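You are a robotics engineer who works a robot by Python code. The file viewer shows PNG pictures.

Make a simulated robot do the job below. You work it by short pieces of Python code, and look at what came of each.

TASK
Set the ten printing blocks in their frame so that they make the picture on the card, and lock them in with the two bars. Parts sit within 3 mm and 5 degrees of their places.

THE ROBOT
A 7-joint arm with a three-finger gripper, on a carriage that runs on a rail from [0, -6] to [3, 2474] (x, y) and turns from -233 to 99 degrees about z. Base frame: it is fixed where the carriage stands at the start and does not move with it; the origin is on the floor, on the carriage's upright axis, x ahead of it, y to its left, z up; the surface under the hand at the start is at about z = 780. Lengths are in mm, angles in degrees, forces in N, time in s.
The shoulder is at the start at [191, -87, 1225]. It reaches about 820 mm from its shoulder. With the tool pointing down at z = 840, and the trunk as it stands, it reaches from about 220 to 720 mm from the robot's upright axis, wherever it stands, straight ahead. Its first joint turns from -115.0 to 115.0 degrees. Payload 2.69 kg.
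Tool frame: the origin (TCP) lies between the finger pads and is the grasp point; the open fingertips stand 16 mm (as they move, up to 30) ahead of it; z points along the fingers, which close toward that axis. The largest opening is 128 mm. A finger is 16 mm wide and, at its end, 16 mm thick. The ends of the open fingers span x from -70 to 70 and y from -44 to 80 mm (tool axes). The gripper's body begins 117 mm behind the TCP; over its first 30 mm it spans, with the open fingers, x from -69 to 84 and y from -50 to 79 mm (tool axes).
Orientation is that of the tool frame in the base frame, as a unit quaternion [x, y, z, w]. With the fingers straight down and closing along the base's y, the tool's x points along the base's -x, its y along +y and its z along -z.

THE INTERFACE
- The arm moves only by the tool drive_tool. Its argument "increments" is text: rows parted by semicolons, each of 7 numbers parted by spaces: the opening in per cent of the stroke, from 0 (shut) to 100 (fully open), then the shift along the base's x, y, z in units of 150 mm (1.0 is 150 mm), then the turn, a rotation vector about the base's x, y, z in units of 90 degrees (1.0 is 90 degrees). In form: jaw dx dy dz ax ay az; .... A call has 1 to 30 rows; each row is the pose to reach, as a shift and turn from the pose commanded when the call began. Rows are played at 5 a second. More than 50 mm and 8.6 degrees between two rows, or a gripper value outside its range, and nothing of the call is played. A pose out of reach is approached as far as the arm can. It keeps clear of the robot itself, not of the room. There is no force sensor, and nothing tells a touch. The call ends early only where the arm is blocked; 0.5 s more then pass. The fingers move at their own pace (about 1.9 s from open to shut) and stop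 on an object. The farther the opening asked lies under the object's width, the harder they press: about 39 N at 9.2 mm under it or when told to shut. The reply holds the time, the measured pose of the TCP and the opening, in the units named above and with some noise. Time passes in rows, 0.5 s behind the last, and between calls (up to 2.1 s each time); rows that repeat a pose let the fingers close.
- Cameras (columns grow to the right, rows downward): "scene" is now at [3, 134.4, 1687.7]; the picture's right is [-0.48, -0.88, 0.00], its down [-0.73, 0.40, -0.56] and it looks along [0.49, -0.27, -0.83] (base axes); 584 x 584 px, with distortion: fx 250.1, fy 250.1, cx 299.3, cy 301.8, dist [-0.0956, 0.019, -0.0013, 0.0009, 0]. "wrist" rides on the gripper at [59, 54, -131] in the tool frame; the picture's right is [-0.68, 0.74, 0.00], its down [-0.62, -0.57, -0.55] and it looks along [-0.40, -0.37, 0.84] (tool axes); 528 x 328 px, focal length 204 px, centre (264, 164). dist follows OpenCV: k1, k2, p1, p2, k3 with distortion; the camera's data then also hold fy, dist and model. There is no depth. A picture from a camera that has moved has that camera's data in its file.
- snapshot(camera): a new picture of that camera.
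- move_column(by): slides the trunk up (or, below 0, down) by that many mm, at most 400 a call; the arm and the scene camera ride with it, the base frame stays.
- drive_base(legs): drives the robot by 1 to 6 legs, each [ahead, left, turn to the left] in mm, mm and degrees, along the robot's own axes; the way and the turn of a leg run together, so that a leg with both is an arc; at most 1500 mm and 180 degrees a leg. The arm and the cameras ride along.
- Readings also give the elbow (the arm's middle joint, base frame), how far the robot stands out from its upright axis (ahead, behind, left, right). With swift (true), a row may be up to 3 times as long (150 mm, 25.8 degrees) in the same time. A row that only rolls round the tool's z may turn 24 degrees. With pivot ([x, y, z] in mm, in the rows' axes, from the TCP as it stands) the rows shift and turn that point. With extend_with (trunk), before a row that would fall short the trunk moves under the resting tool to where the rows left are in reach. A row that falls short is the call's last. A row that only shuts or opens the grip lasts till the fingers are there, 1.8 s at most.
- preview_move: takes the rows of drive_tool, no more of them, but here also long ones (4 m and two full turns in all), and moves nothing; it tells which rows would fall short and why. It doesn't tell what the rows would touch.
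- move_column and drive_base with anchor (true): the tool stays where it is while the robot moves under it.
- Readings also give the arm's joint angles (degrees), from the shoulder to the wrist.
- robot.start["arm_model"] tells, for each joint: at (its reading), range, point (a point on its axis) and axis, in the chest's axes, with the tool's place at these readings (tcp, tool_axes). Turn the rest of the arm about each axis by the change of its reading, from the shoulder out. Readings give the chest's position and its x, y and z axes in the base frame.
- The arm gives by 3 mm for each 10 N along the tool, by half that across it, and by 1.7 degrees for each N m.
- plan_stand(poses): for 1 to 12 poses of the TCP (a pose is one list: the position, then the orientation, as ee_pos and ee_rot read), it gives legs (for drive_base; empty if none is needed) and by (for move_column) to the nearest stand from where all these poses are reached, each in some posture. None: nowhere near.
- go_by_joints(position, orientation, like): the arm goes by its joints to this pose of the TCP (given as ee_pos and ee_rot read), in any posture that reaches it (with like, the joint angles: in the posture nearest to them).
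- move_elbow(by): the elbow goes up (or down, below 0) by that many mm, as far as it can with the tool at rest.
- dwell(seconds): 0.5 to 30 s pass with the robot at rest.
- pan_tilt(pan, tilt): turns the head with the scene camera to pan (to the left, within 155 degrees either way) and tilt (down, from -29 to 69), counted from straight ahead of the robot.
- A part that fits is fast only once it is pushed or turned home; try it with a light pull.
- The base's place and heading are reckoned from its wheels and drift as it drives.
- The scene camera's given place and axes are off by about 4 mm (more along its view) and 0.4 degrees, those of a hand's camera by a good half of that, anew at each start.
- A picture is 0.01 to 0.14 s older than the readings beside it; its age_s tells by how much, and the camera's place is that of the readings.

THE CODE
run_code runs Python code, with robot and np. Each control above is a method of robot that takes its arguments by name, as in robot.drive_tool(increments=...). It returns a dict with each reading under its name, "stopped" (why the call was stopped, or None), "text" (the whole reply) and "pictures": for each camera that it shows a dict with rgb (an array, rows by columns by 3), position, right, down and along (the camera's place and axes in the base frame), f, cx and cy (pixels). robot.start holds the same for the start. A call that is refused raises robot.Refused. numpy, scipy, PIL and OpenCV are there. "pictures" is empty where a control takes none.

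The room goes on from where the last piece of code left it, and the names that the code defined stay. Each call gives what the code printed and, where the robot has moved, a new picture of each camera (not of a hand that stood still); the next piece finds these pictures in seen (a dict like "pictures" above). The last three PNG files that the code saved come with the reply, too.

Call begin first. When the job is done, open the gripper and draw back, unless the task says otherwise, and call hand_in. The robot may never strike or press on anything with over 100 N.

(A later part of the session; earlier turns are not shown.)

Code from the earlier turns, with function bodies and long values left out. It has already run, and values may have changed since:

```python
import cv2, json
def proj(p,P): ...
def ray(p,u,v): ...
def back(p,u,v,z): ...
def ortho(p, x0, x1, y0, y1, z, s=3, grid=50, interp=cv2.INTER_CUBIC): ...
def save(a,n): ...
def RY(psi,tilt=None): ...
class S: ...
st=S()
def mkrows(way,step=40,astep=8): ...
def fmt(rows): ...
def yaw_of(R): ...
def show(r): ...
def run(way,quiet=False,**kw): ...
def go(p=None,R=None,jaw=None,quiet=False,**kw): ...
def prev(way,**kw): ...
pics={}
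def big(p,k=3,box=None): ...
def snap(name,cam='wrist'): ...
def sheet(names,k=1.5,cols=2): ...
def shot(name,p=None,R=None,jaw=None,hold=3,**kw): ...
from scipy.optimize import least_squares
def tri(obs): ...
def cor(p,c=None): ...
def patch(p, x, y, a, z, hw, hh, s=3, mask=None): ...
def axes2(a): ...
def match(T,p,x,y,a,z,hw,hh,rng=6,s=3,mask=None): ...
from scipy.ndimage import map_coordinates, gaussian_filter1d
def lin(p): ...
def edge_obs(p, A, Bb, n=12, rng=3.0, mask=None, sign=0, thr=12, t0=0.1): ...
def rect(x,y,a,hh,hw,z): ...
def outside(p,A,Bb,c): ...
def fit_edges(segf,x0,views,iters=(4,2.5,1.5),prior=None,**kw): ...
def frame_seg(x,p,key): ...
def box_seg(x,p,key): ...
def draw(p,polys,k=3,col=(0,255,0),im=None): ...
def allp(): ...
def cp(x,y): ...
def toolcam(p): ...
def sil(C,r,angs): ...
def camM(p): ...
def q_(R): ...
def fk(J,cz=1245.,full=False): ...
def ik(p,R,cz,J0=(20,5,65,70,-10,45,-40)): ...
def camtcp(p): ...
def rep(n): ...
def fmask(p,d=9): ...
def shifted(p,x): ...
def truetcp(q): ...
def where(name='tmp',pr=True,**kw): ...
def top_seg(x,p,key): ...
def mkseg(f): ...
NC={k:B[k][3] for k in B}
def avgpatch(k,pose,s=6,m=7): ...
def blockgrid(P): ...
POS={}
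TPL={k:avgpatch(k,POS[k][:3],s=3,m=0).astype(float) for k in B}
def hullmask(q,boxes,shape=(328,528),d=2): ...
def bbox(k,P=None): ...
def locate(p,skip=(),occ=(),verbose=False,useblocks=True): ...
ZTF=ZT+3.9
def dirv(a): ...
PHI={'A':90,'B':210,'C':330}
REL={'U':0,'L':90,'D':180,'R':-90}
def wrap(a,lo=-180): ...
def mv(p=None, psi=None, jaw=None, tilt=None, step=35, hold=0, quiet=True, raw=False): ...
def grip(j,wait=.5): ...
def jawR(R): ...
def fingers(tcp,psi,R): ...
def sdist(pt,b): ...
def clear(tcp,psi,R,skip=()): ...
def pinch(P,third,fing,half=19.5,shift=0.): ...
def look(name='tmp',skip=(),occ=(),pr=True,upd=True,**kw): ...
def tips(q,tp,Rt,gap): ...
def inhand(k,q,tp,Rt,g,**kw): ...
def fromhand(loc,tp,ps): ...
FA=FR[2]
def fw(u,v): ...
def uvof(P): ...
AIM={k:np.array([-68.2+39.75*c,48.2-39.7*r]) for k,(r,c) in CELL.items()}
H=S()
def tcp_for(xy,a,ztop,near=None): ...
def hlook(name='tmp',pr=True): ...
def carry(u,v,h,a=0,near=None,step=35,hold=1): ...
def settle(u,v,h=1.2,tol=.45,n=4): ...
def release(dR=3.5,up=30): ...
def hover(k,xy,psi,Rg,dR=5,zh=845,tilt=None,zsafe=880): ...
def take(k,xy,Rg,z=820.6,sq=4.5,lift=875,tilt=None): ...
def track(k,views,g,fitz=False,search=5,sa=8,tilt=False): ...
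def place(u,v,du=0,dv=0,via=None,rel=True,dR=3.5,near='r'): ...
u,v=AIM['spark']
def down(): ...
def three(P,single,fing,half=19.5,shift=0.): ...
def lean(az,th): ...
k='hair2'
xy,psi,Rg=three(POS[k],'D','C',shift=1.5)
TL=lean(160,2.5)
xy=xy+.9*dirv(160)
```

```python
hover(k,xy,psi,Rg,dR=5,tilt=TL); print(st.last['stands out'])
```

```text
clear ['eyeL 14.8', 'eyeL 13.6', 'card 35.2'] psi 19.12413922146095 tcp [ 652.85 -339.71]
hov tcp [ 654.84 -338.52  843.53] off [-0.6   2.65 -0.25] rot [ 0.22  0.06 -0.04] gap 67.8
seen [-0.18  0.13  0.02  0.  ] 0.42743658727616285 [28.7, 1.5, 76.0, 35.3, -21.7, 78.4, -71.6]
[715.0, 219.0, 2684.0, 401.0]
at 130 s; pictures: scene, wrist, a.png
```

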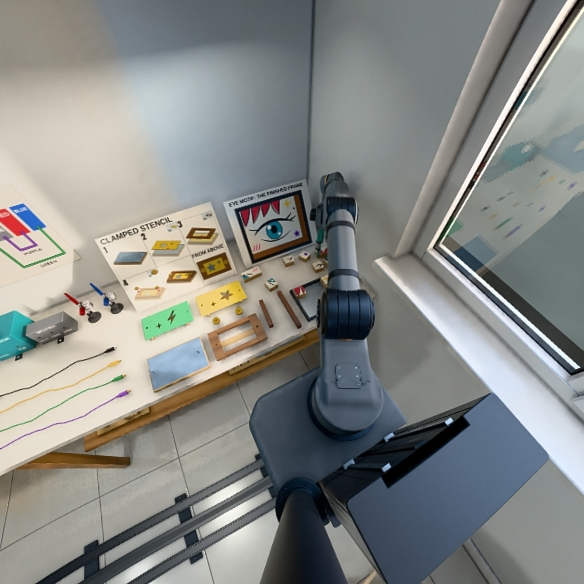

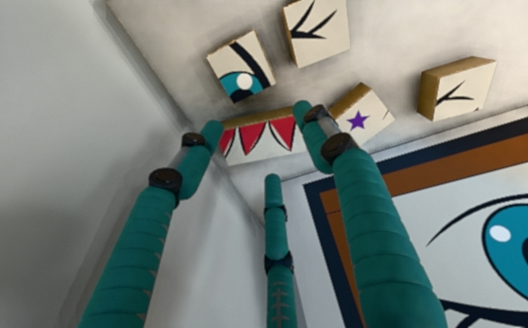

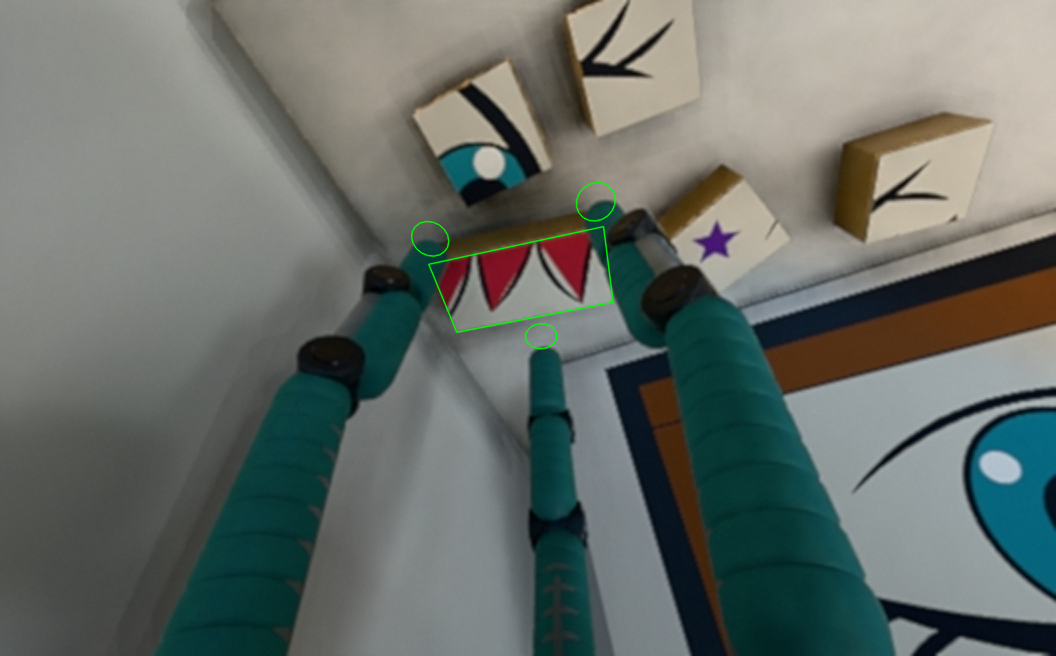

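```python
xy2=xy+.6*dirv(169)
mv([*xy2,838],tilt=TL,step=6,hold=1); look(skip=[k],occ=[bbox(k)])
take(k,xy2,Rg,z=821.3,tilt=TL)
p=pics['g2']; q=p['loc']; tp,Rt=truetcp(q); print(track(k,[q],fromhand(H.loc,tp,yaw_of(Rt)[0]),search=0,tilt=True))
print(track(k,[pics['g1']['loc']],POS[k],search=0,tilt=True))
```

```text
tmp tcp [ 652.27 -339.53  837.29] off [-0.58  2.71 -0.95] rot [ 0.19  0.06 -0.04] gap 67.8
tmp tcp [ 652.12 -340.16  830.15] off [-0.72  2.14 -0.11] rot [0.14 0.08 0.  ] gap 67.8
tmp tcp [ 651.14 -339.98  821.68] off [-1.84  1.76  0.27] rot [ 0.11  0.14 -0.07] gap 67.8
gap 56.8 expected 57.33333333333333
g1 tcp [ 651.32 -339.85  822.08] off [-1.67  1.89  0.67] rot [ 0.09  0.1  -0.06] gap 56.8
gripped, moved [-1.39  0.13 -0.07  0.  ] loc [  8.12  -6.22 150.01 -17.69] 0.48132631111501517
g2 tcp [ 652.64 -339.27  846.89] off [-1.28  2.21  1.26] block uv [135.78 199.01 169.35] h 20.9 slip [ 0.04 -0.02  0.01  0.  ] e 0.5 gap 56.3
(array([ 662.42, -342.51,  169.04,  829.2 ,   -0.1 ,    1.67]), 0.46646800067352134)
(array([ 661.06, -343.09,  169.  ,  804.39,   -0.06,    1.67]), 0.48282043156433163)
at 135 s; pictures: scene, wrist, b.png
```

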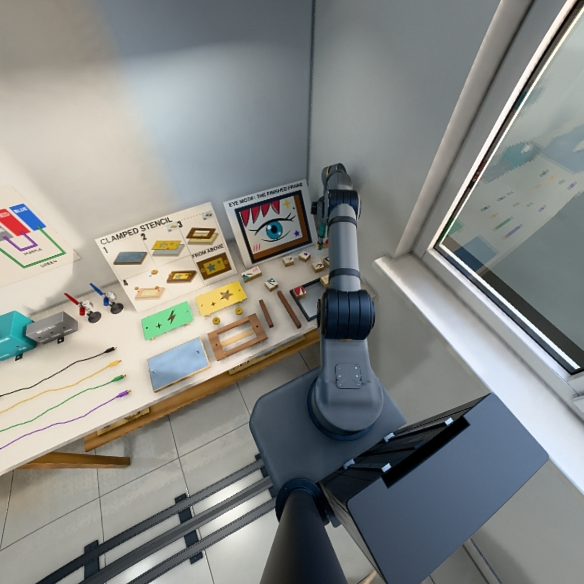

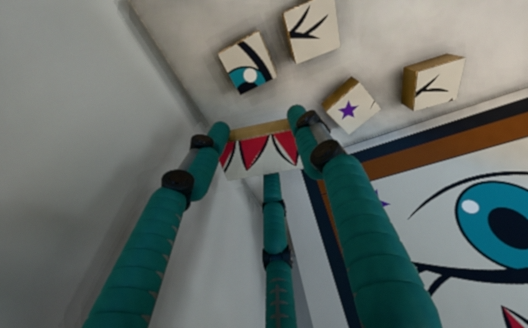

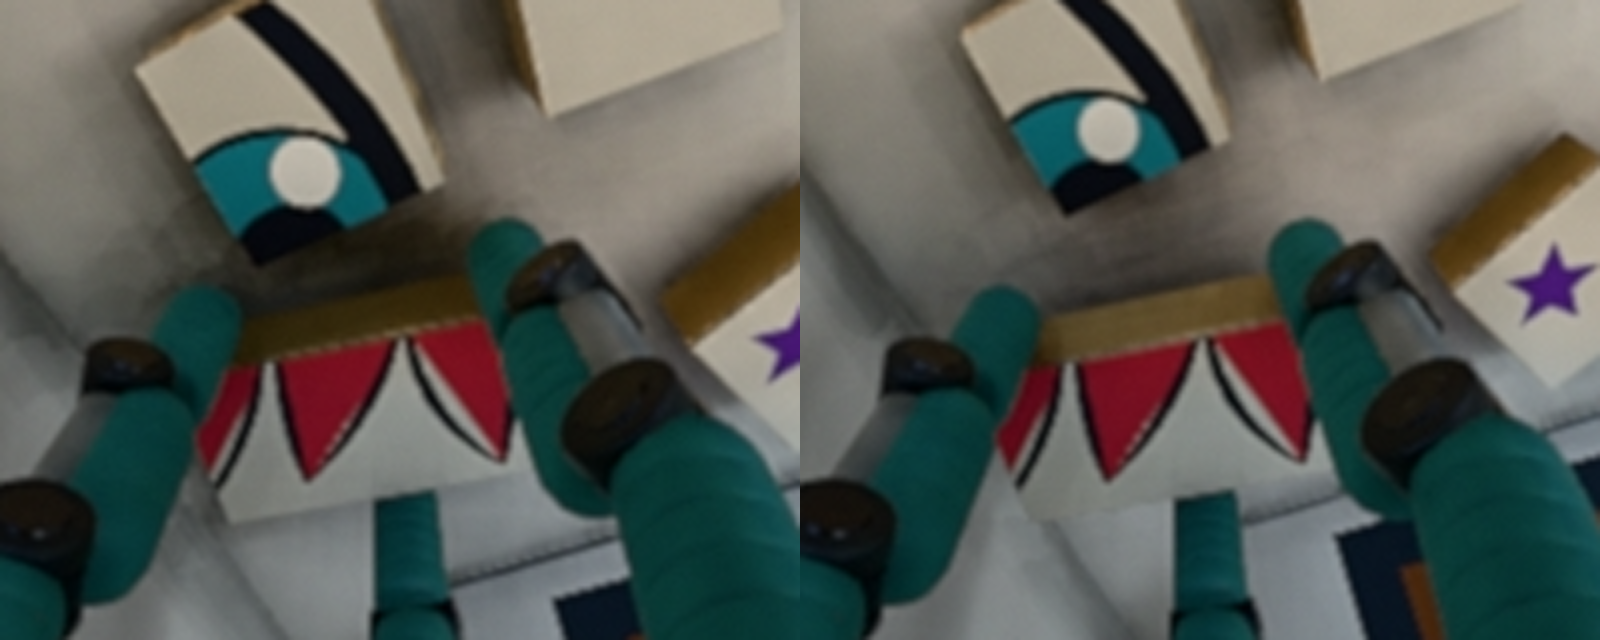

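```python
H.tl=(160-st.psi,2.5)
def mv(p=None,psi=None,jaw=None,tilt=None,step=35,hold=0,quiet=True,raw=False):
    p1=st.p.copy() if p is None else np.array(p,float)-(0 if raw else st.off)
    psi=st.psi if psi is None else psi
    n=max(1,int(np.ceil(abs(psi-st.psi)/80))); way=[]
    for i in range(1,n+1):
        ps=st.psi+(psi-st.psi)*i/n; tl=lean(ps+H.tl[0],H.tl[1]) if (tilt is None and H.tl) else tilt
        way.append(dict(p=st.p+(p1-st.p)*i/n,R=RY(ps,tl),jaw=jaw,step=step,hold=hold if i==n else 0))
    st.psi=psi; return run(way,quiet=quiet)
mv([590,-250,885])
u,v=AIM['hair2']; place(u,v,3.5,-4,via=[530,-200],dR=3.5); H.tl=None
save(big(pics['rel']),'a.png')
```

```text
psi -150.25678874978175 clear ['spark 7.4', 'hair1 4.5', 'hair1 34.5']
tmp tcp [ 519.08 -203.66  875.71] off [-0.56  0.92  0.99] block uv [-3.78 44.9   0.03] h 49.7 slip [ 0.02 -0.01  0.01  0.  ] e 0.6 gap 56.3
tmp tcp [ 517.72 -202.82  853.11] off [-1.22  0.47  0.13] block uv [-4.63 43.54  0.16] h 27.1 slip [-0.01 -0.02  0.05  0.  ] e 0.6 gap 56.3
tmp tcp [ 518.14 -202.05  838.86] off [-1.45  0.82  0.01] block uv [-5.41 43.95  0.04] h 12.9 slip [ 0.01  0.   -0.03  0.  ] e 0.6 gap 56.3
tmp tcp [ 520.07 -201.33  829.31] off [-0.97  0.83  0.35] block uv [-6.1  45.9   0.04] h 3.3 slip [-0.01  0.03 -0.05  0.  ] e 0.6 gap 56.3
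tmp tcp [ 522.48 -199.7   827.01] off [-0.87  0.    0.18] block uv [-7.71 48.35  0.11] h 1.0 slip [-0.03  0.04  0.02  0.  ] e 0.6 gap 56.3
tmp tcp [ 522.5  -198.68  827.77] off [-0.71  0.18  0.78] block uv [-8.8  48.33 -0.35] h 1.8 slip [ 0.05 -0.01 -0.    0.  ] e 0.6 gap 56.3
tmp tcp [ 522.63 -198.76  826.19] off [-0.58  0.1   1.09] block uv [-8.75 48.47 -0.29] h 0.2 slip [-0.03 -0.02  0.04  0.  ] e 0.6 gap 56.3
released hair2 uv [-8.84 47.56 -0.19] aim [-8.58 48.2 ] moved [-0.9   0.09  0.09  0.  ] e 0.5
at 149 s; pictures: scene, wrist, a.png
```

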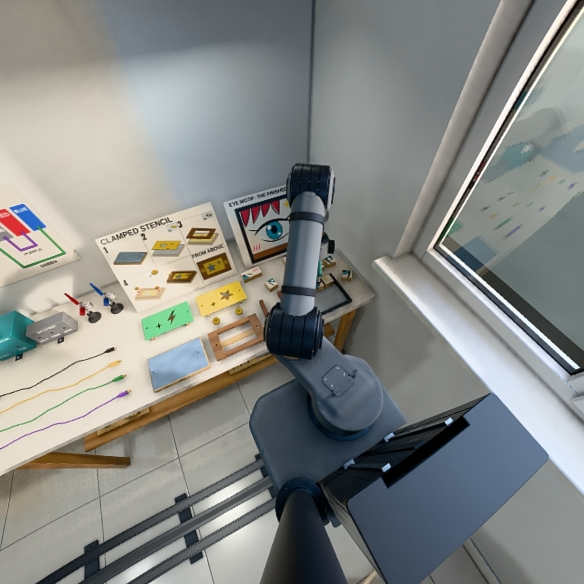

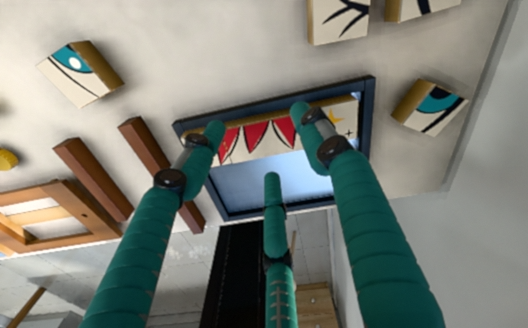

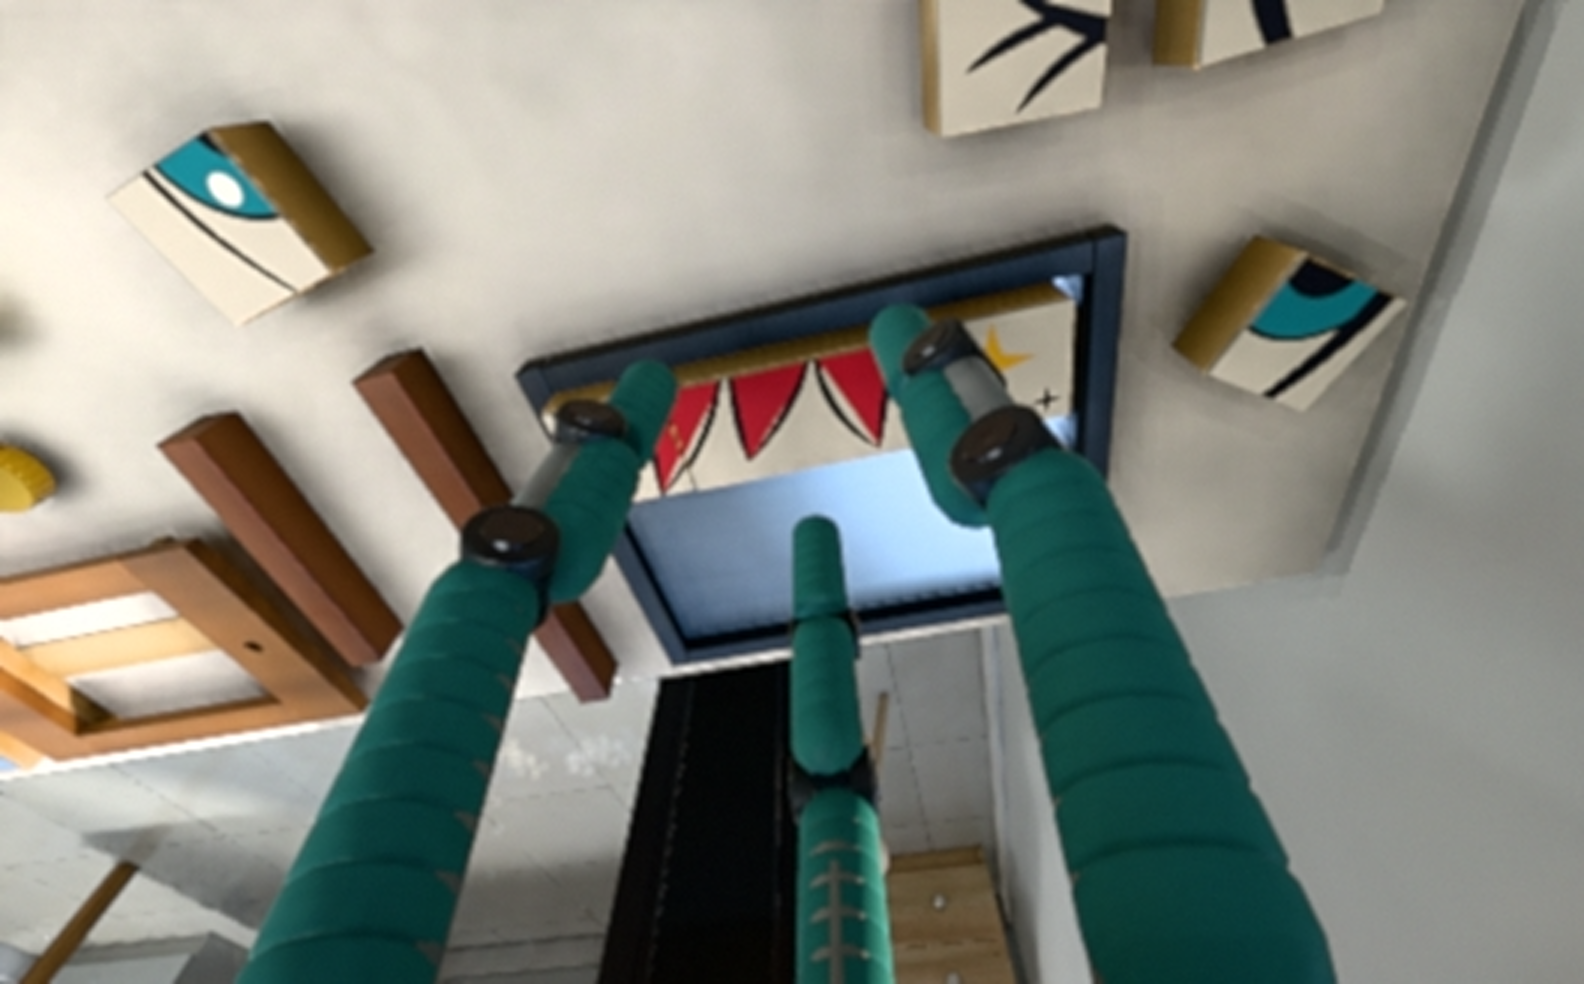

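```python
PR=14.
def push(k,target,az,lat=0.,z=824.5,gap0=4.,fing='C',tol=.35,extra=(),retreat=True,psi=None):
    # push block k in direction az (frame angle) till its centre reaches target (u,v) along that direction
    a=az+FA; d=dirv(a); n=dirv(a+90); half=19.5 if az%180==0 else 20*NC[k]-.5
    stand=half+8+PR/2
    psi=wrap(a+180-PHI[fing],-205) if psi is None else psi
    c=POS[k][:2]+lat*n; T=fw(*target); dist=(T-POS[k][:2])@d
    rot=abs(np.sin(np.radians(uvof(POS[k])[2])))*12
    start=c-d*(stand+gap0+rot); print('push',k,'by %.1f'%dist,'psi',psi,clear(start,psi,PR))
    mv([*(st.p+st.off)[:2],max(st.p[2],862)]); mv([*start,862],psi,jaw=jawR(PR)); mv([*start,845],hold=3,step=12); look(pr=False)
    mv([*start,z+4],step=8); look(pr=False); mv([*start,z],step=5,hold=1); q,tp,Rt=look('p0')
    goal=c+d*(dist-stand-1.5)
    for i in range(6):
        mv([*goal,z],step=3.5,hold=1)
        g=POS[k].copy(); s_=((st.p+st.off)[:2]+d*stand-g[:2])@d; g[:2]+=d*max(s_,0)
        q,tp,Rt=look('p1',skip=[k,*extra],occ=[bbox(k,g)],pr=False); t_,e=track(k,[q],g,search=1.67,sa=4)
        POS[k]=t_; rem=(T-t_[:2])@d; cont=(t_[:2]-tp[:2])@d-stand
        print('  uv',uvof(t_),'rem %.2f'%rem,'finger gap %.2f'%cont,'z %.1f'%tp[2],'off',st.off,'e %.1f'%e)
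        if rem<tol or (i>1 and abs(rem-prem)<.08 and cont<.6): break
        prem=rem
        goal=goal+d*((tp[:2]-goal)@d+rem+max(cont-.3,0)-.1)
    if retreat:
        mv(st.p-np.r_[d*3,0],raw=True,step=3); mv(st.p+[0,0,38],raw=True,step=12,hold=1)
        q,tp,Rt=look('p2',skip=[k],occ=[bbox(k)],pr=False); t_,e=track(k,[q],POS[k],search=0); POS[k]=t_; print('after',k,uvof(t_),'aim',AIM[k],'e %.1f'%e)
push('spark',AIM['spark'],90)
save(big(pics['p1'],2),'a.png')
```

```text
push spark by 6.7 psi -60.23841109921966 ['spark 4.0', 'spark 4.0', 'eyeR 9.8']
p0 tcp [ 510.97 -302.82  824.76] off [-0.92  2.63  0.8 ] rot [-0.02  0.09 -0.12] gap 12.2
  uv [52.82 47.89  0.37] rem 1.77 finger gap 0.21 z 824.6 off [-0.56  2.15  0.92] e 0.3
  uv [51.29 47.74  0.56] rem 0.24 finger gap 0.14 z 824.8 off [-0.49  2.08  1.26] e 0.3
after spark [51.39 47.76  0.12] aim [51.05 48.2 ] e 0.3
at 158 s; pictures: scene, wrist, a.png
```

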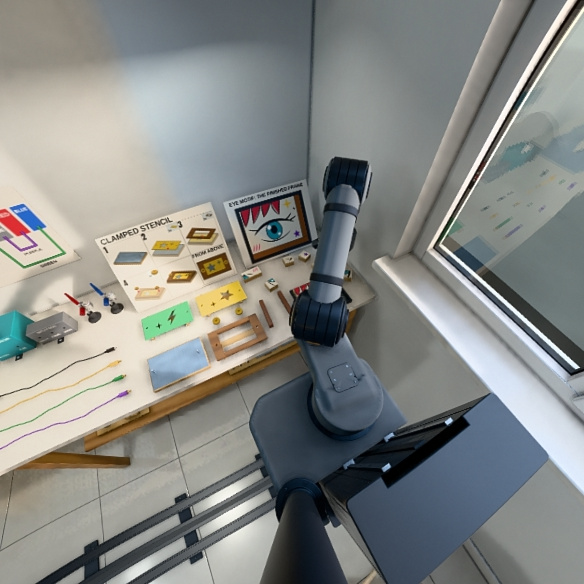

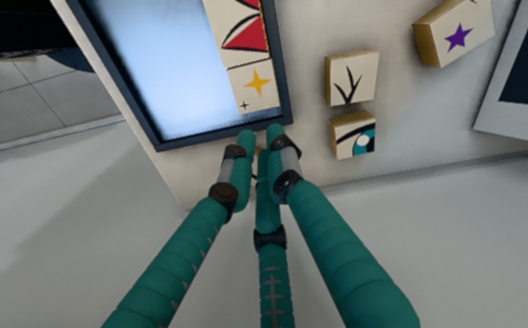

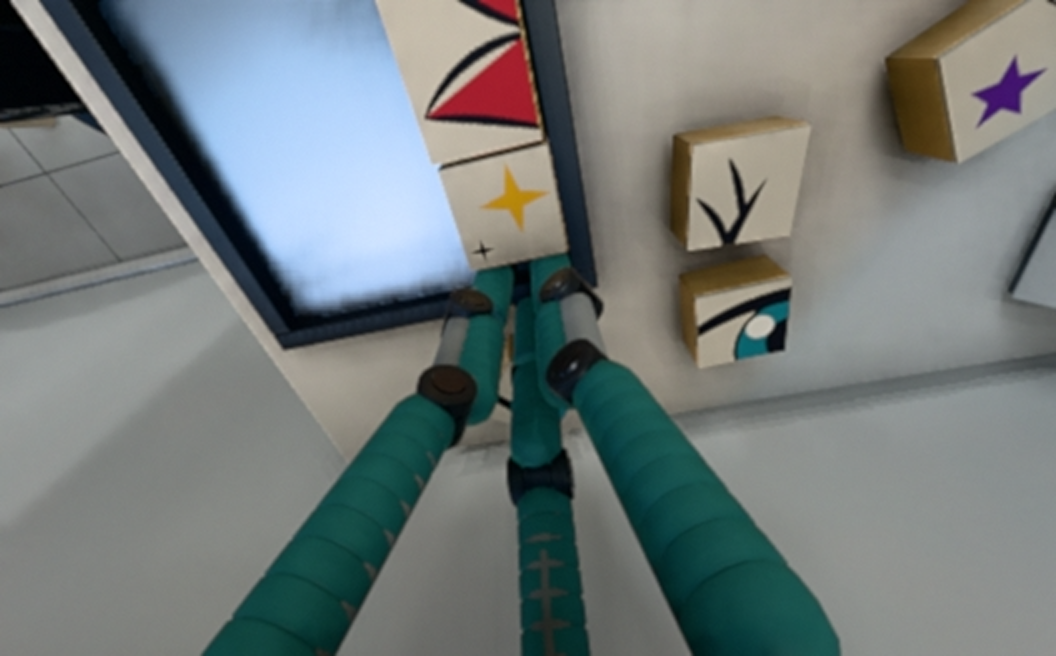

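```python
k='eyeR'; xy,psi,Rg=pinch(POS[k],'R','B'); az=POS[k][2]-90; xy=xy+1.9*dirv(az)
mv([500,-290,880]); H.tl=(az-psi,5.)
mv([487,-300,880],psi,jaw=jawR(Rg+4)); print(st.last['stands out'],st.last['ee_pos'],xy)
```

```text
[546.0, 218.0, 2684.0, 363.0] [488.4, -300.6, 881.9] [ 485.1  -343.61]
at 160 s; pictures: scene, wrist
```

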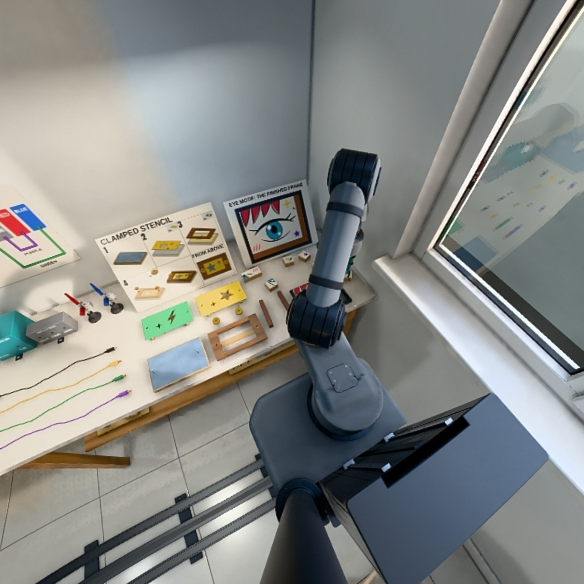

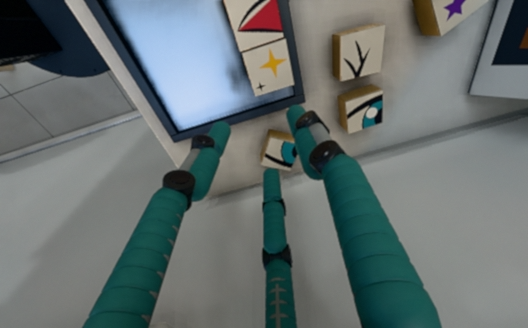

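```python
xy,psi,Rg=pinch(POS[k],'R','B',shift=6); xy=xy+1.9*dirv(az)
hover(k,xy,psi,Rg,dR=4); print(st.last['stands out'])
```

```text
clear ['spark 39.4', 'spark 52.3', 'wall 28.0'] psi -63.564562864119864 tcp [ 480.1  -340.29]
hov tcp [ 479.45 -340.52  846.52] off [-1.11  1.05  2.39] rot [ 0.19  0.07 -0.1 ] gap 55.2
seen [-0.12 -0.07  0.47  0.  ] 0.34575943672099313 [10.9, 39.7, 47.9, 101.0, -4.4, 30.6, 2.4]
[539.0, 219.0, 2684.0, 403.0]
at 162 s; pictures: scene, wrist, a.png
```

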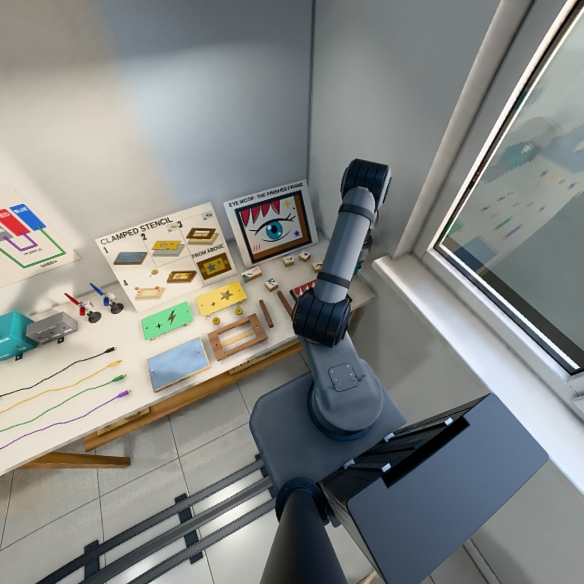

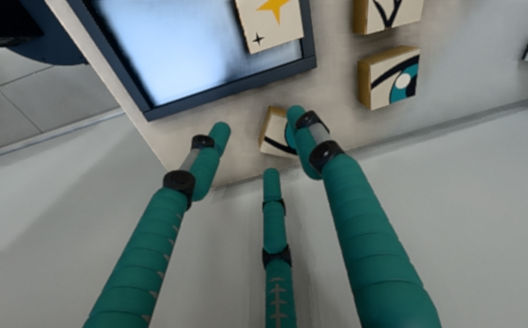

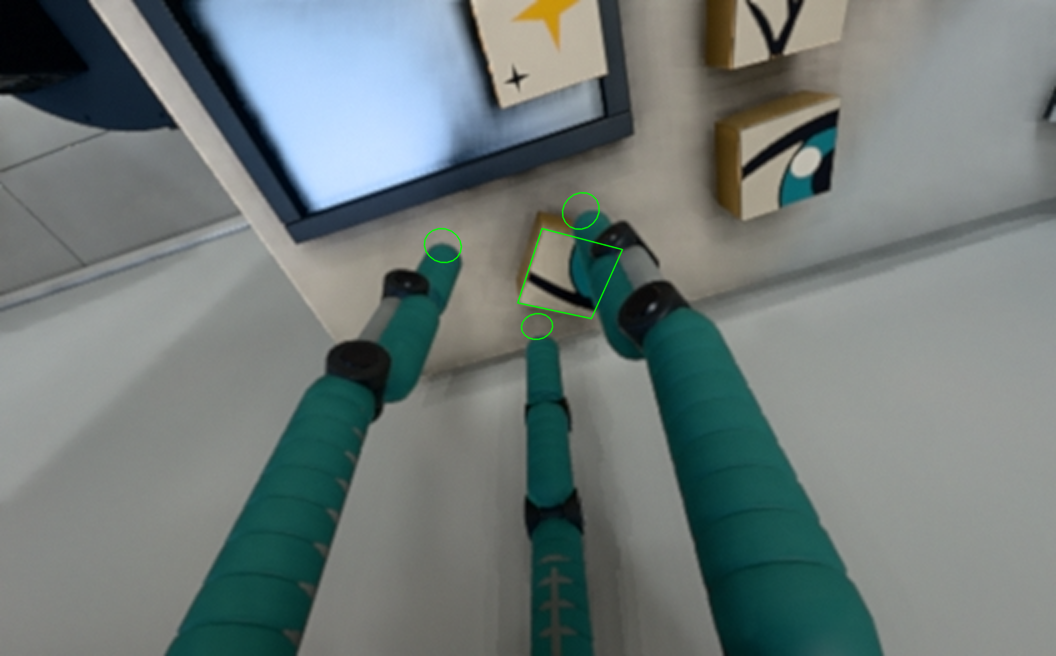

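```python
take(k,xy,Rg,z=819.0)
print(st.last['stands out'])
```

```text
tmp tcp [ 480.84 -340.23  825.97] off [-0.36  1.11  1.36] rot [ 0.28 -0.1   0.  ] gap 55.2
tmp tcp [ 480.48 -340.83  819.14] off [0.02 0.57 1.5 ] rot [ 0.21 -0.07 -0.02] gap 55.2
gap 47.6 expected 47.50852961085883
g1 tcp [ 480.36 -340.69  819.27] off [-0.1   0.71  1.63] rot [ 0.21 -0.08 -0.02] gap 47.6
gripped, moved [-1.05 -0.16  0.3   0.  ] loc [ 19.77  10.86 -59.58 -14.88] 0.40265569094341264
g2 tcp [ 479.59 -339.42  843.17] off [-0.61  1.58  0.8 ] block uv [ 146.33   34.71 -122.95] h 20.0 slip [ 0.01 -0.02  0.13  0.  ] e 0.7 gap 47.6
[539.0, 219.0, 2684.0, 402.0]
at 166 s; pictures: scene, wrist, b.png
```

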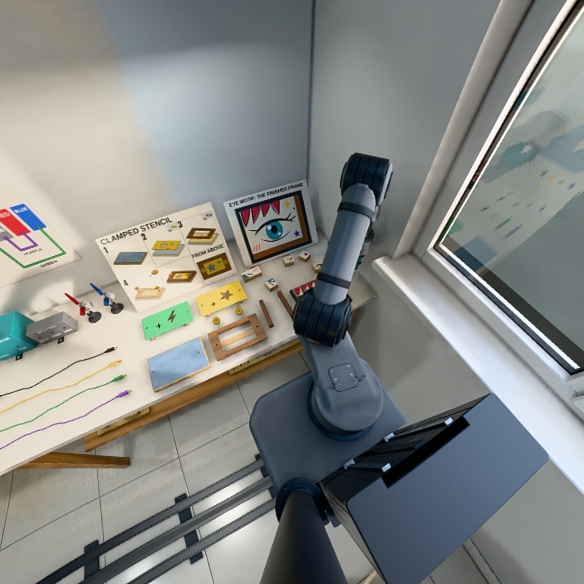

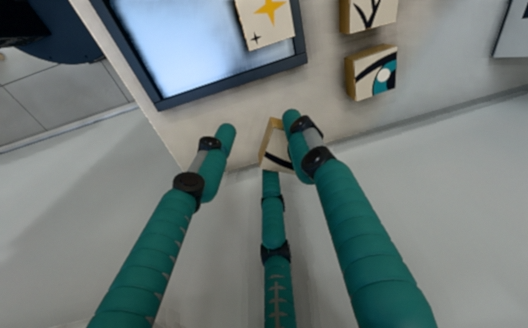

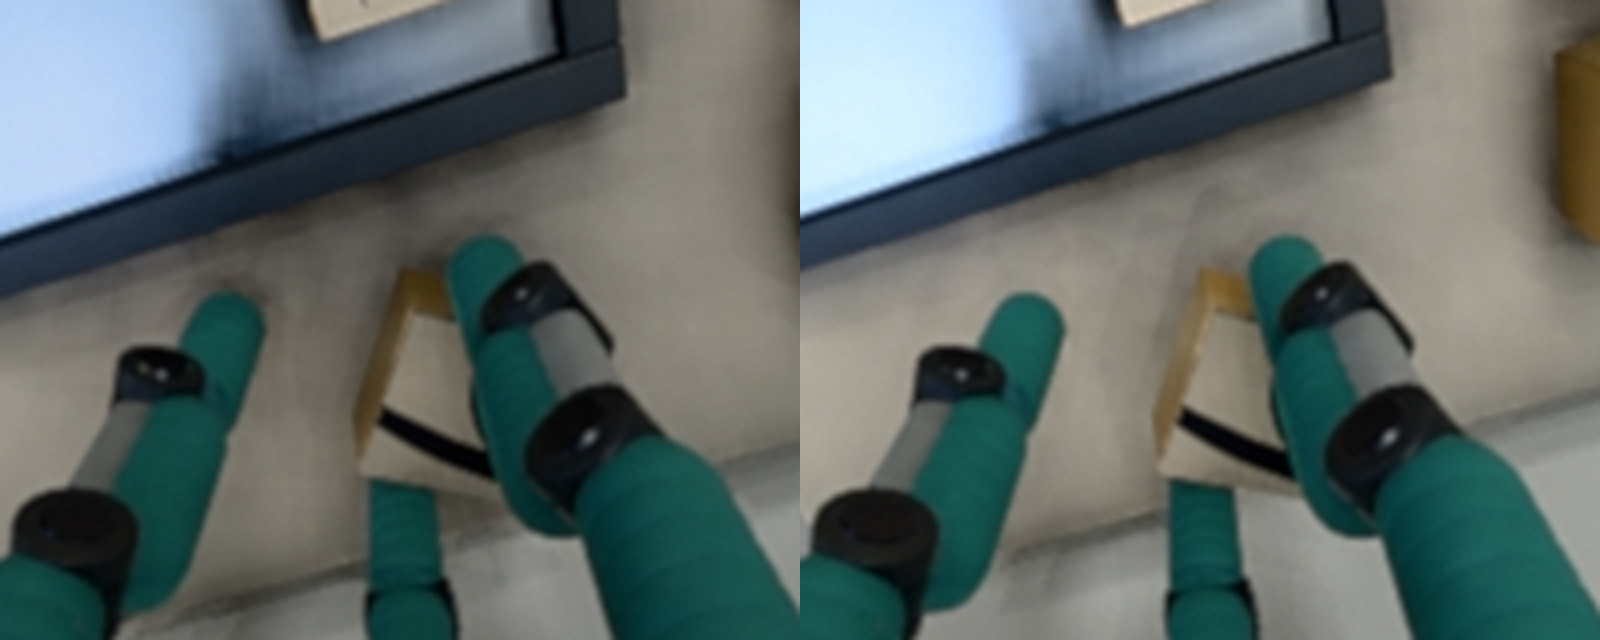

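```python
mv([480,-260,885])
u,v=AIM['eyeR']; place(u,v-24,0,-2,via=[460,-230],dR=3); H.tl=None
save(big(pics['rel'],2),'a.png')
```

```text
psi 59.21027050659052 clear ['hair2 66.2', 'spark 36.8', 'hair2 5.9']
tmp tcp [ 445.95 -238.87  873.47] off [-0.25  2.36  1.1 ] block uv [ 10.44 -17.01  -0.33] h 50.3 slip [ 0.13 -0.06 -0.28  0.  ] e 0.3 gap 47.6
tmp tcp [ 444.89 -240.1   849.46] off [-0.95  2.   -0.6 ] block uv [ 11.56 -18.25   0.42] h 26.3 slip [0.08 0.05 0.29 0.  ] e 0.3 gap 47.6
tmp tcp [ 445.02 -240.17  837.01] off [-1.4   1.66  0.24] block uv [ 11.61 -17.94  -0.08] h 13.8 slip [ 0.03  0.02 -0.06  0.  ] e 0.3 gap 47.6
tmp tcp [ 445.77 -238.74  826.07] off [-1.73  2.79  0.14] block uv [ 10.15 -17.18  -0.05] h 2.9 slip [ 0.04 -0.03 -0.06  0.  ] e 0.4 gap 47.6
tmp tcp [ 447.72 -240.11  824.45] off [-1.48  2.57  0.23] block uv [ 11.53 -15.24  -0.05] h 1.3 slip [-0.03  0.03  0.09  0.  ] e 0.3 gap 47.6
tmp tcp [ 447.64 -240.14  824.57] off [-1.55  2.54  1.73] block uv [ 11.64 -15.28  -0.24] h 1.4 slip [-0.05 -0.06 -0.18  0.  ] e 0.3 gap 47.6
released eyeR uv [ 11.36 -15.36  -0.03] aim [11.3  8.5] moved [-0.08  0.28  0.21  0.  ] e 0.4
at 178 s; pictures: scene, wrist, a.png
```

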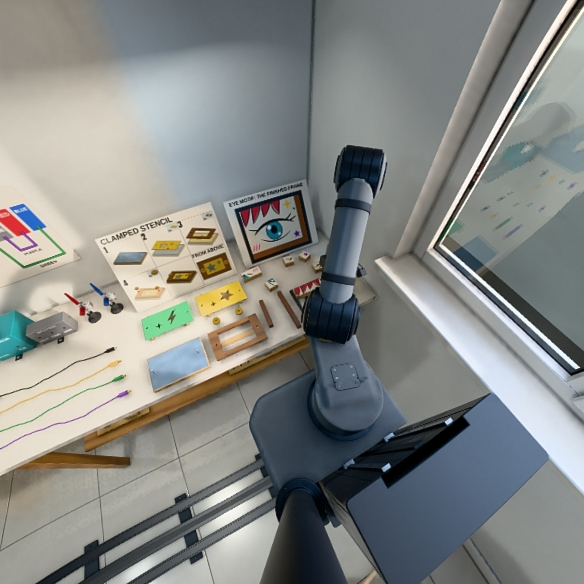

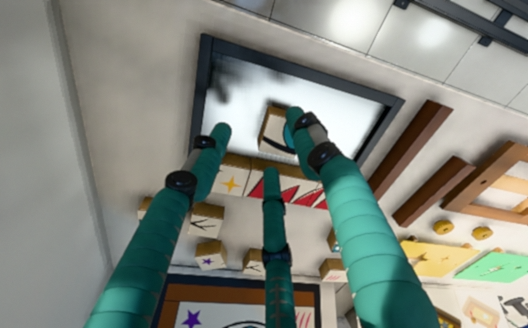

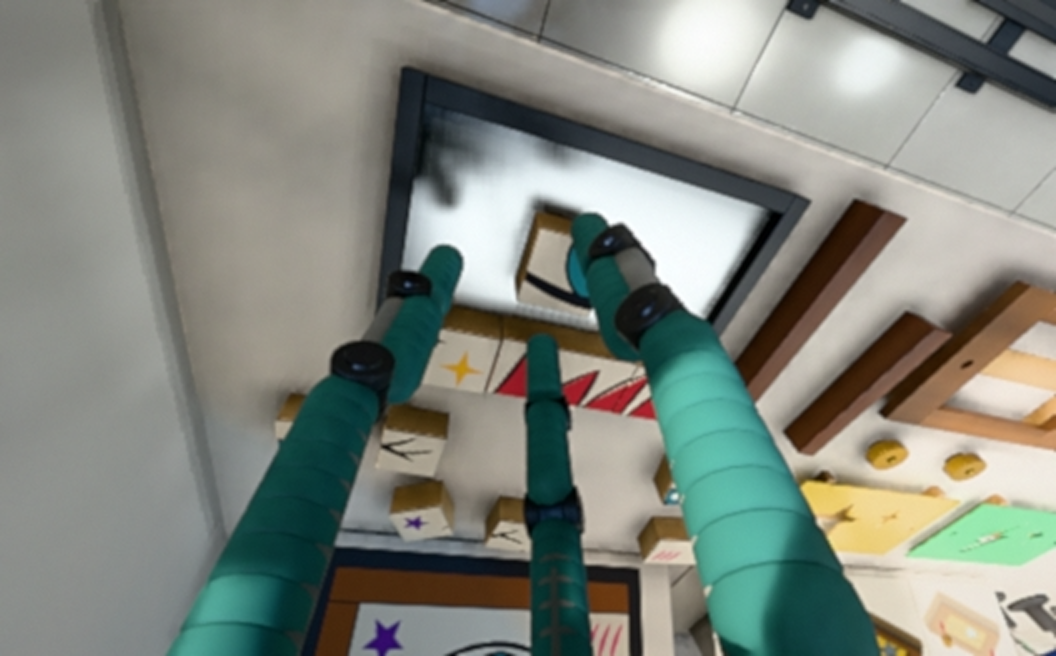

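```python
k='lashR'; xy,psi,Rg=pinch(POS[k],'R','C'); hover(k,xy,psi,Rg,dR=5); print(st.last['stands out'])
```

```text
clear ['spark 26.7', 'star 28.1', 'star 49.9'] psi 116.1365728924851 tcp [ 598.67 -255.77]
hov tcp [ 599.74 -258.32  846.38] off [-0.96 -0.51  1.34] rot [-0.13  0.1   0.1 ] gap 57.7
seen [ 0.08 -0.03  0.31  0.  ] 0.5898188596107327 [22.7, 3.8, 55.9, 81.0, -13.3, 50.2, -155.7]
[668.0, 219.0, 2684.0, 362.0]
at 182 s; pictures: scene, wrist, a.png
```

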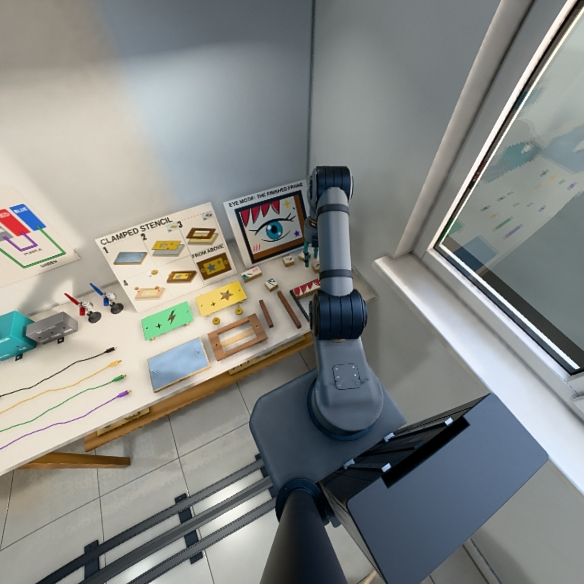

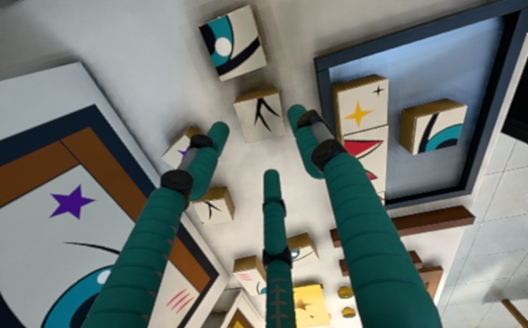

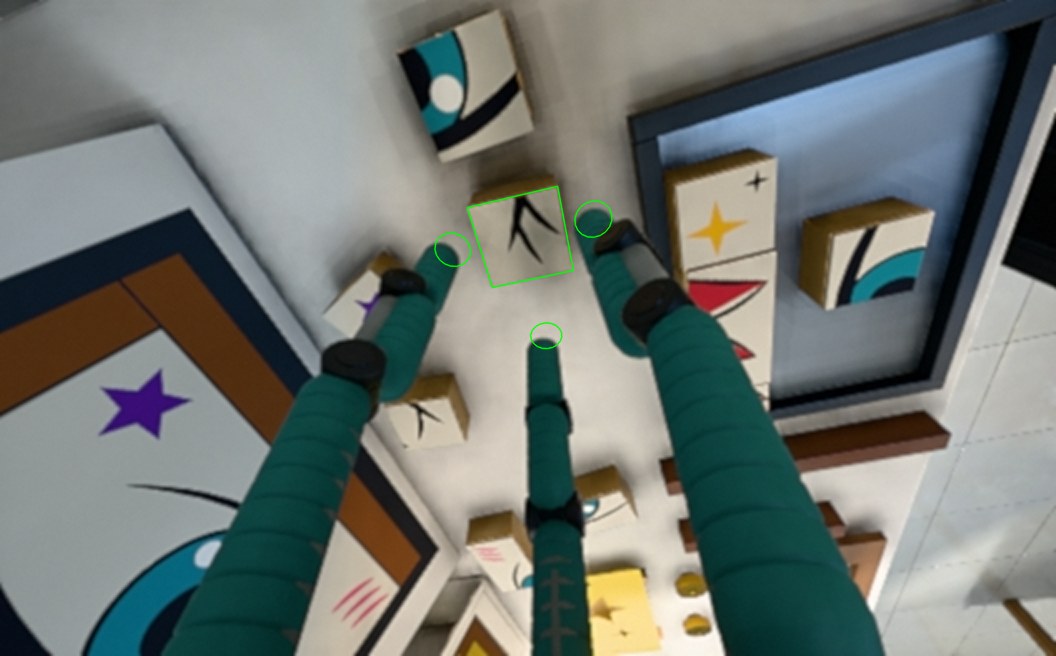

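```python
take(k,xy,Rg,z=820.8)
assert abs(st.last['finger_gap']-47.6)<1.5
u,v=AIM[k]; place(u+.2,v-24,4,-2,via=[500,-240],dR=3)
save(big(pics['rel'],2),'a.png')
```

```text
tmp tcp [ 598.51 -255.12  829.34] off [-1.12  0.14  1.87] rot [-0.16  0.01  0.04] gap 57.7
tmp tcp [ 598.69 -255.01  820.03] off [-1.1  0.9  1.1] rot [-0.14  0.04  0.04] gap 57.7
gap 47.8 expected 47.50852961085883
g1 tcp [ 598.55 -254.97  820.25] off [-1.25  0.94  1.33] rot [-0.16  0.04  0.06] gap 47.8
gripped, moved [-0.19  0.41  0.35  0.  ] loc [-14.07   8.19  60.29 -15.86] 0.7288741872987119
g2 tcp [ 597.77 -254.58  844.11] off [-2.15  2.13 -0.37] block uv [ 64.35 132.96 176.68] h 20.0 slip [ 0.02 -0.02 -0.04  0.  ] e 0.8 gap 47.8
psi -60.48641324996973 clear ['spark 5.6', 'eyeR 14.0', 'spark 46.2']
tmp tcp [ 448.28 -278.43  875.08] off [0.1  1.02 0.56] block uv [ 56.27 -15.29  -0.22] h 50.9 slip [-0.11 -0.03 -0.06  0.  ] e 0.5 gap 47.8
tmp tcp [ 446.24 -276.29  852.73] off [0.2  2.13 1.14] block uv [ 54.14 -17.36   0.05] h 28.6 slip [ 0.03  0.06 -0.06  0.  ] e 0.5 gap 47.8
tmp tcp [ 444.92 -277.33  836.86] off [-0.97  2.2   0.85] block uv [ 55.18 -18.68   0.  ] h 12.7 slip [-0.01 -0.02  0.02  0.  ] e 0.5 gap 47.8
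tmp tcp [ 447.35 -276.16  826.9 ] off [-0.32  2.25  0.6 ] block uv [ 54.01 -16.26   0.08] h 2.8 slip [ 0.01 -0.01  0.05  0.  ] e 0.5 gap 47.8
tmp tcp [ 447.56 -273.81  824.51] off [-0.87  1.83 -0.24] block uv [ 51.68 -16.03   0.04] h 0.4 slip [0.02 0.01 0.   0.  ] e 0.5 gap 47.8
tmp tcp [ 447.86 -273.49  825.85] off [-1.09  1.73  0.25] block uv [ 51.36 -15.73   0.03] h 1.7 slip [ 0.01  0.   -0.    0.  ] e 0.5 gap 47.8
tmp tcp [ 447.78 -273.39  824.63] off [-1.17  1.82  0.83] block uv [ 51.24 -15.83   0.08] h 0.5 slip [-0.03 -0.01  0.03  0.  ] e 0.5 gap 47.8
released lashR uv [ 51.17 -15.93   0.02] aim [51.05  8.5 ] moved [-0.09  0.08 -0.06  0.  ] e 0.4
at 199 s; pictures: scene, wrist, b.png, a.png
```

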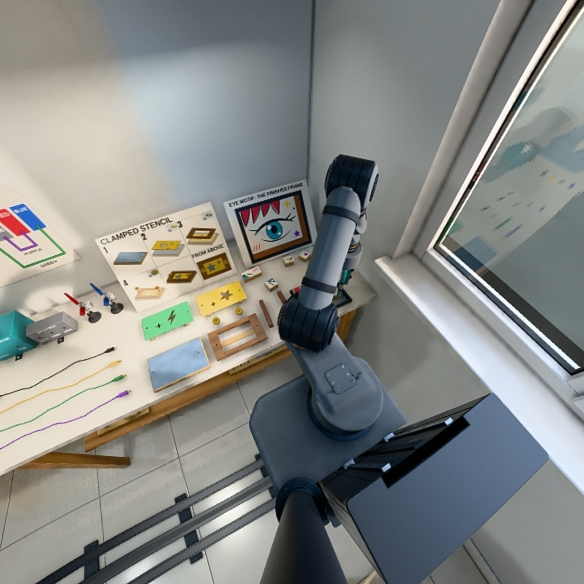

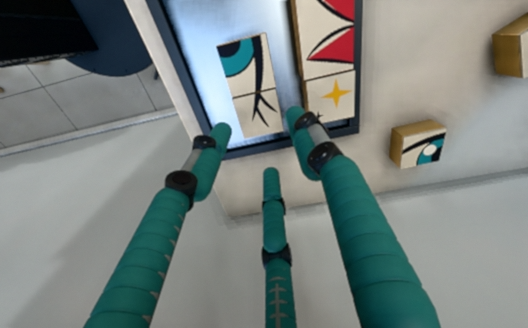

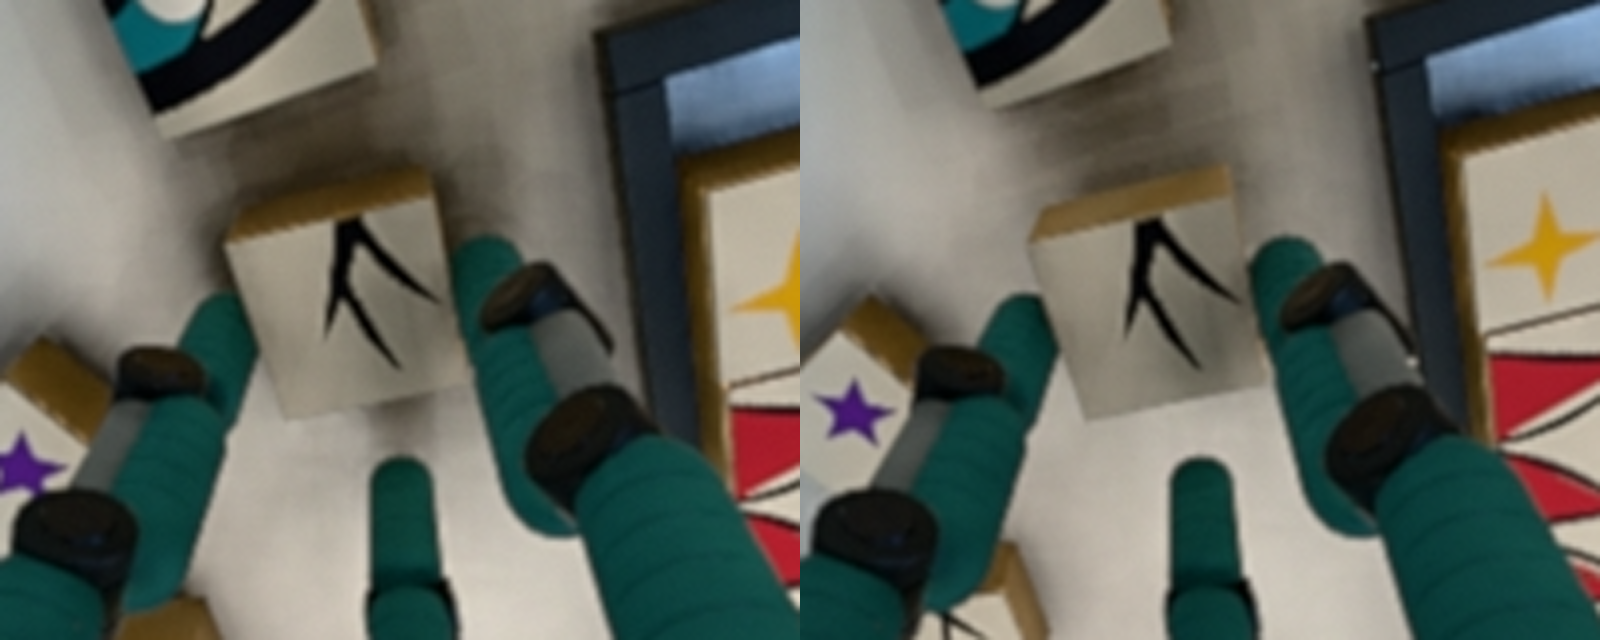

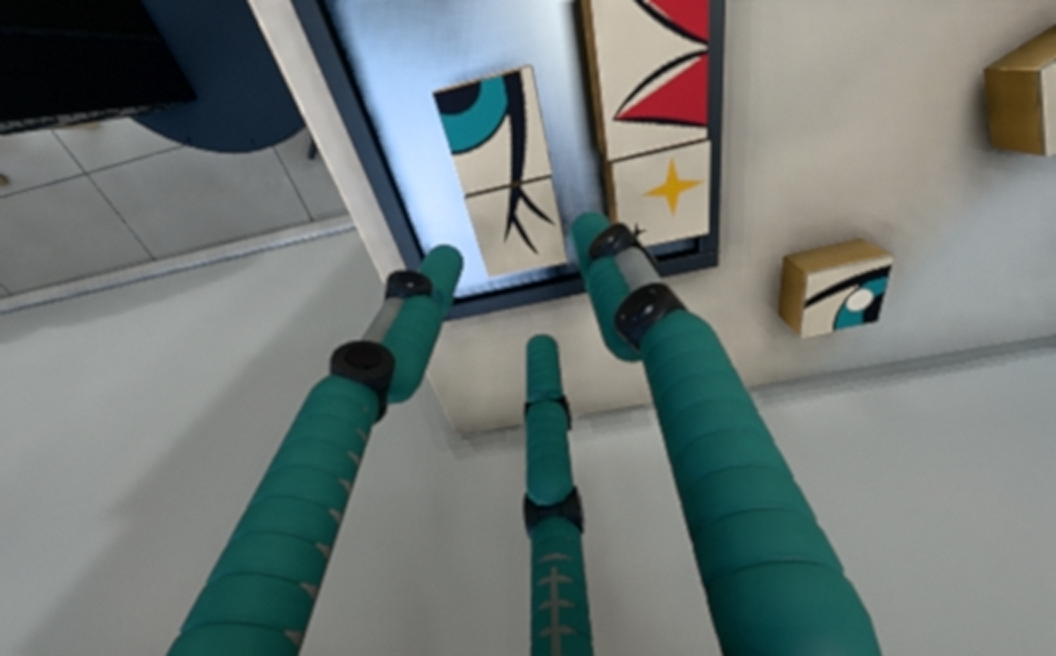

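```python
k='eyeL'; xy,psi,Rg=pinch(POS[k],'L','C')
mv([450,-260,880]); mv([570,-280,880],psi,jaw=jawR(Rg+5)); ex=st.last['stands out'][3]+st.last['ee_pos'][1]; print(ex)
assert -xy[1]+ex<402
hover(k,xy,psi,Rg,dR=5); print(st.last['stands out'])
```

```text
70.0
clear ['wall 41.0', 'star 62.5', 'spark 50.1'] psi -148.48528400633043 tcp [ 584.39 -331.7 ]
hov tcp [ 584.36 -331.21  844.58] off [-1.11  2.22  0.37] rot [-0.03 -0.25  0.2 ] gap 57.6
seen [-0.12 -0.09  0.69  0.  ] 0.8126786838171758 [6.5, 33.9, 64.6, 61.0, -17.1, 63.8, 90.6]
[690.0, 219.0, 2684.0, 402.0]
at 205 s; pictures: scene, wrist, a.png
```

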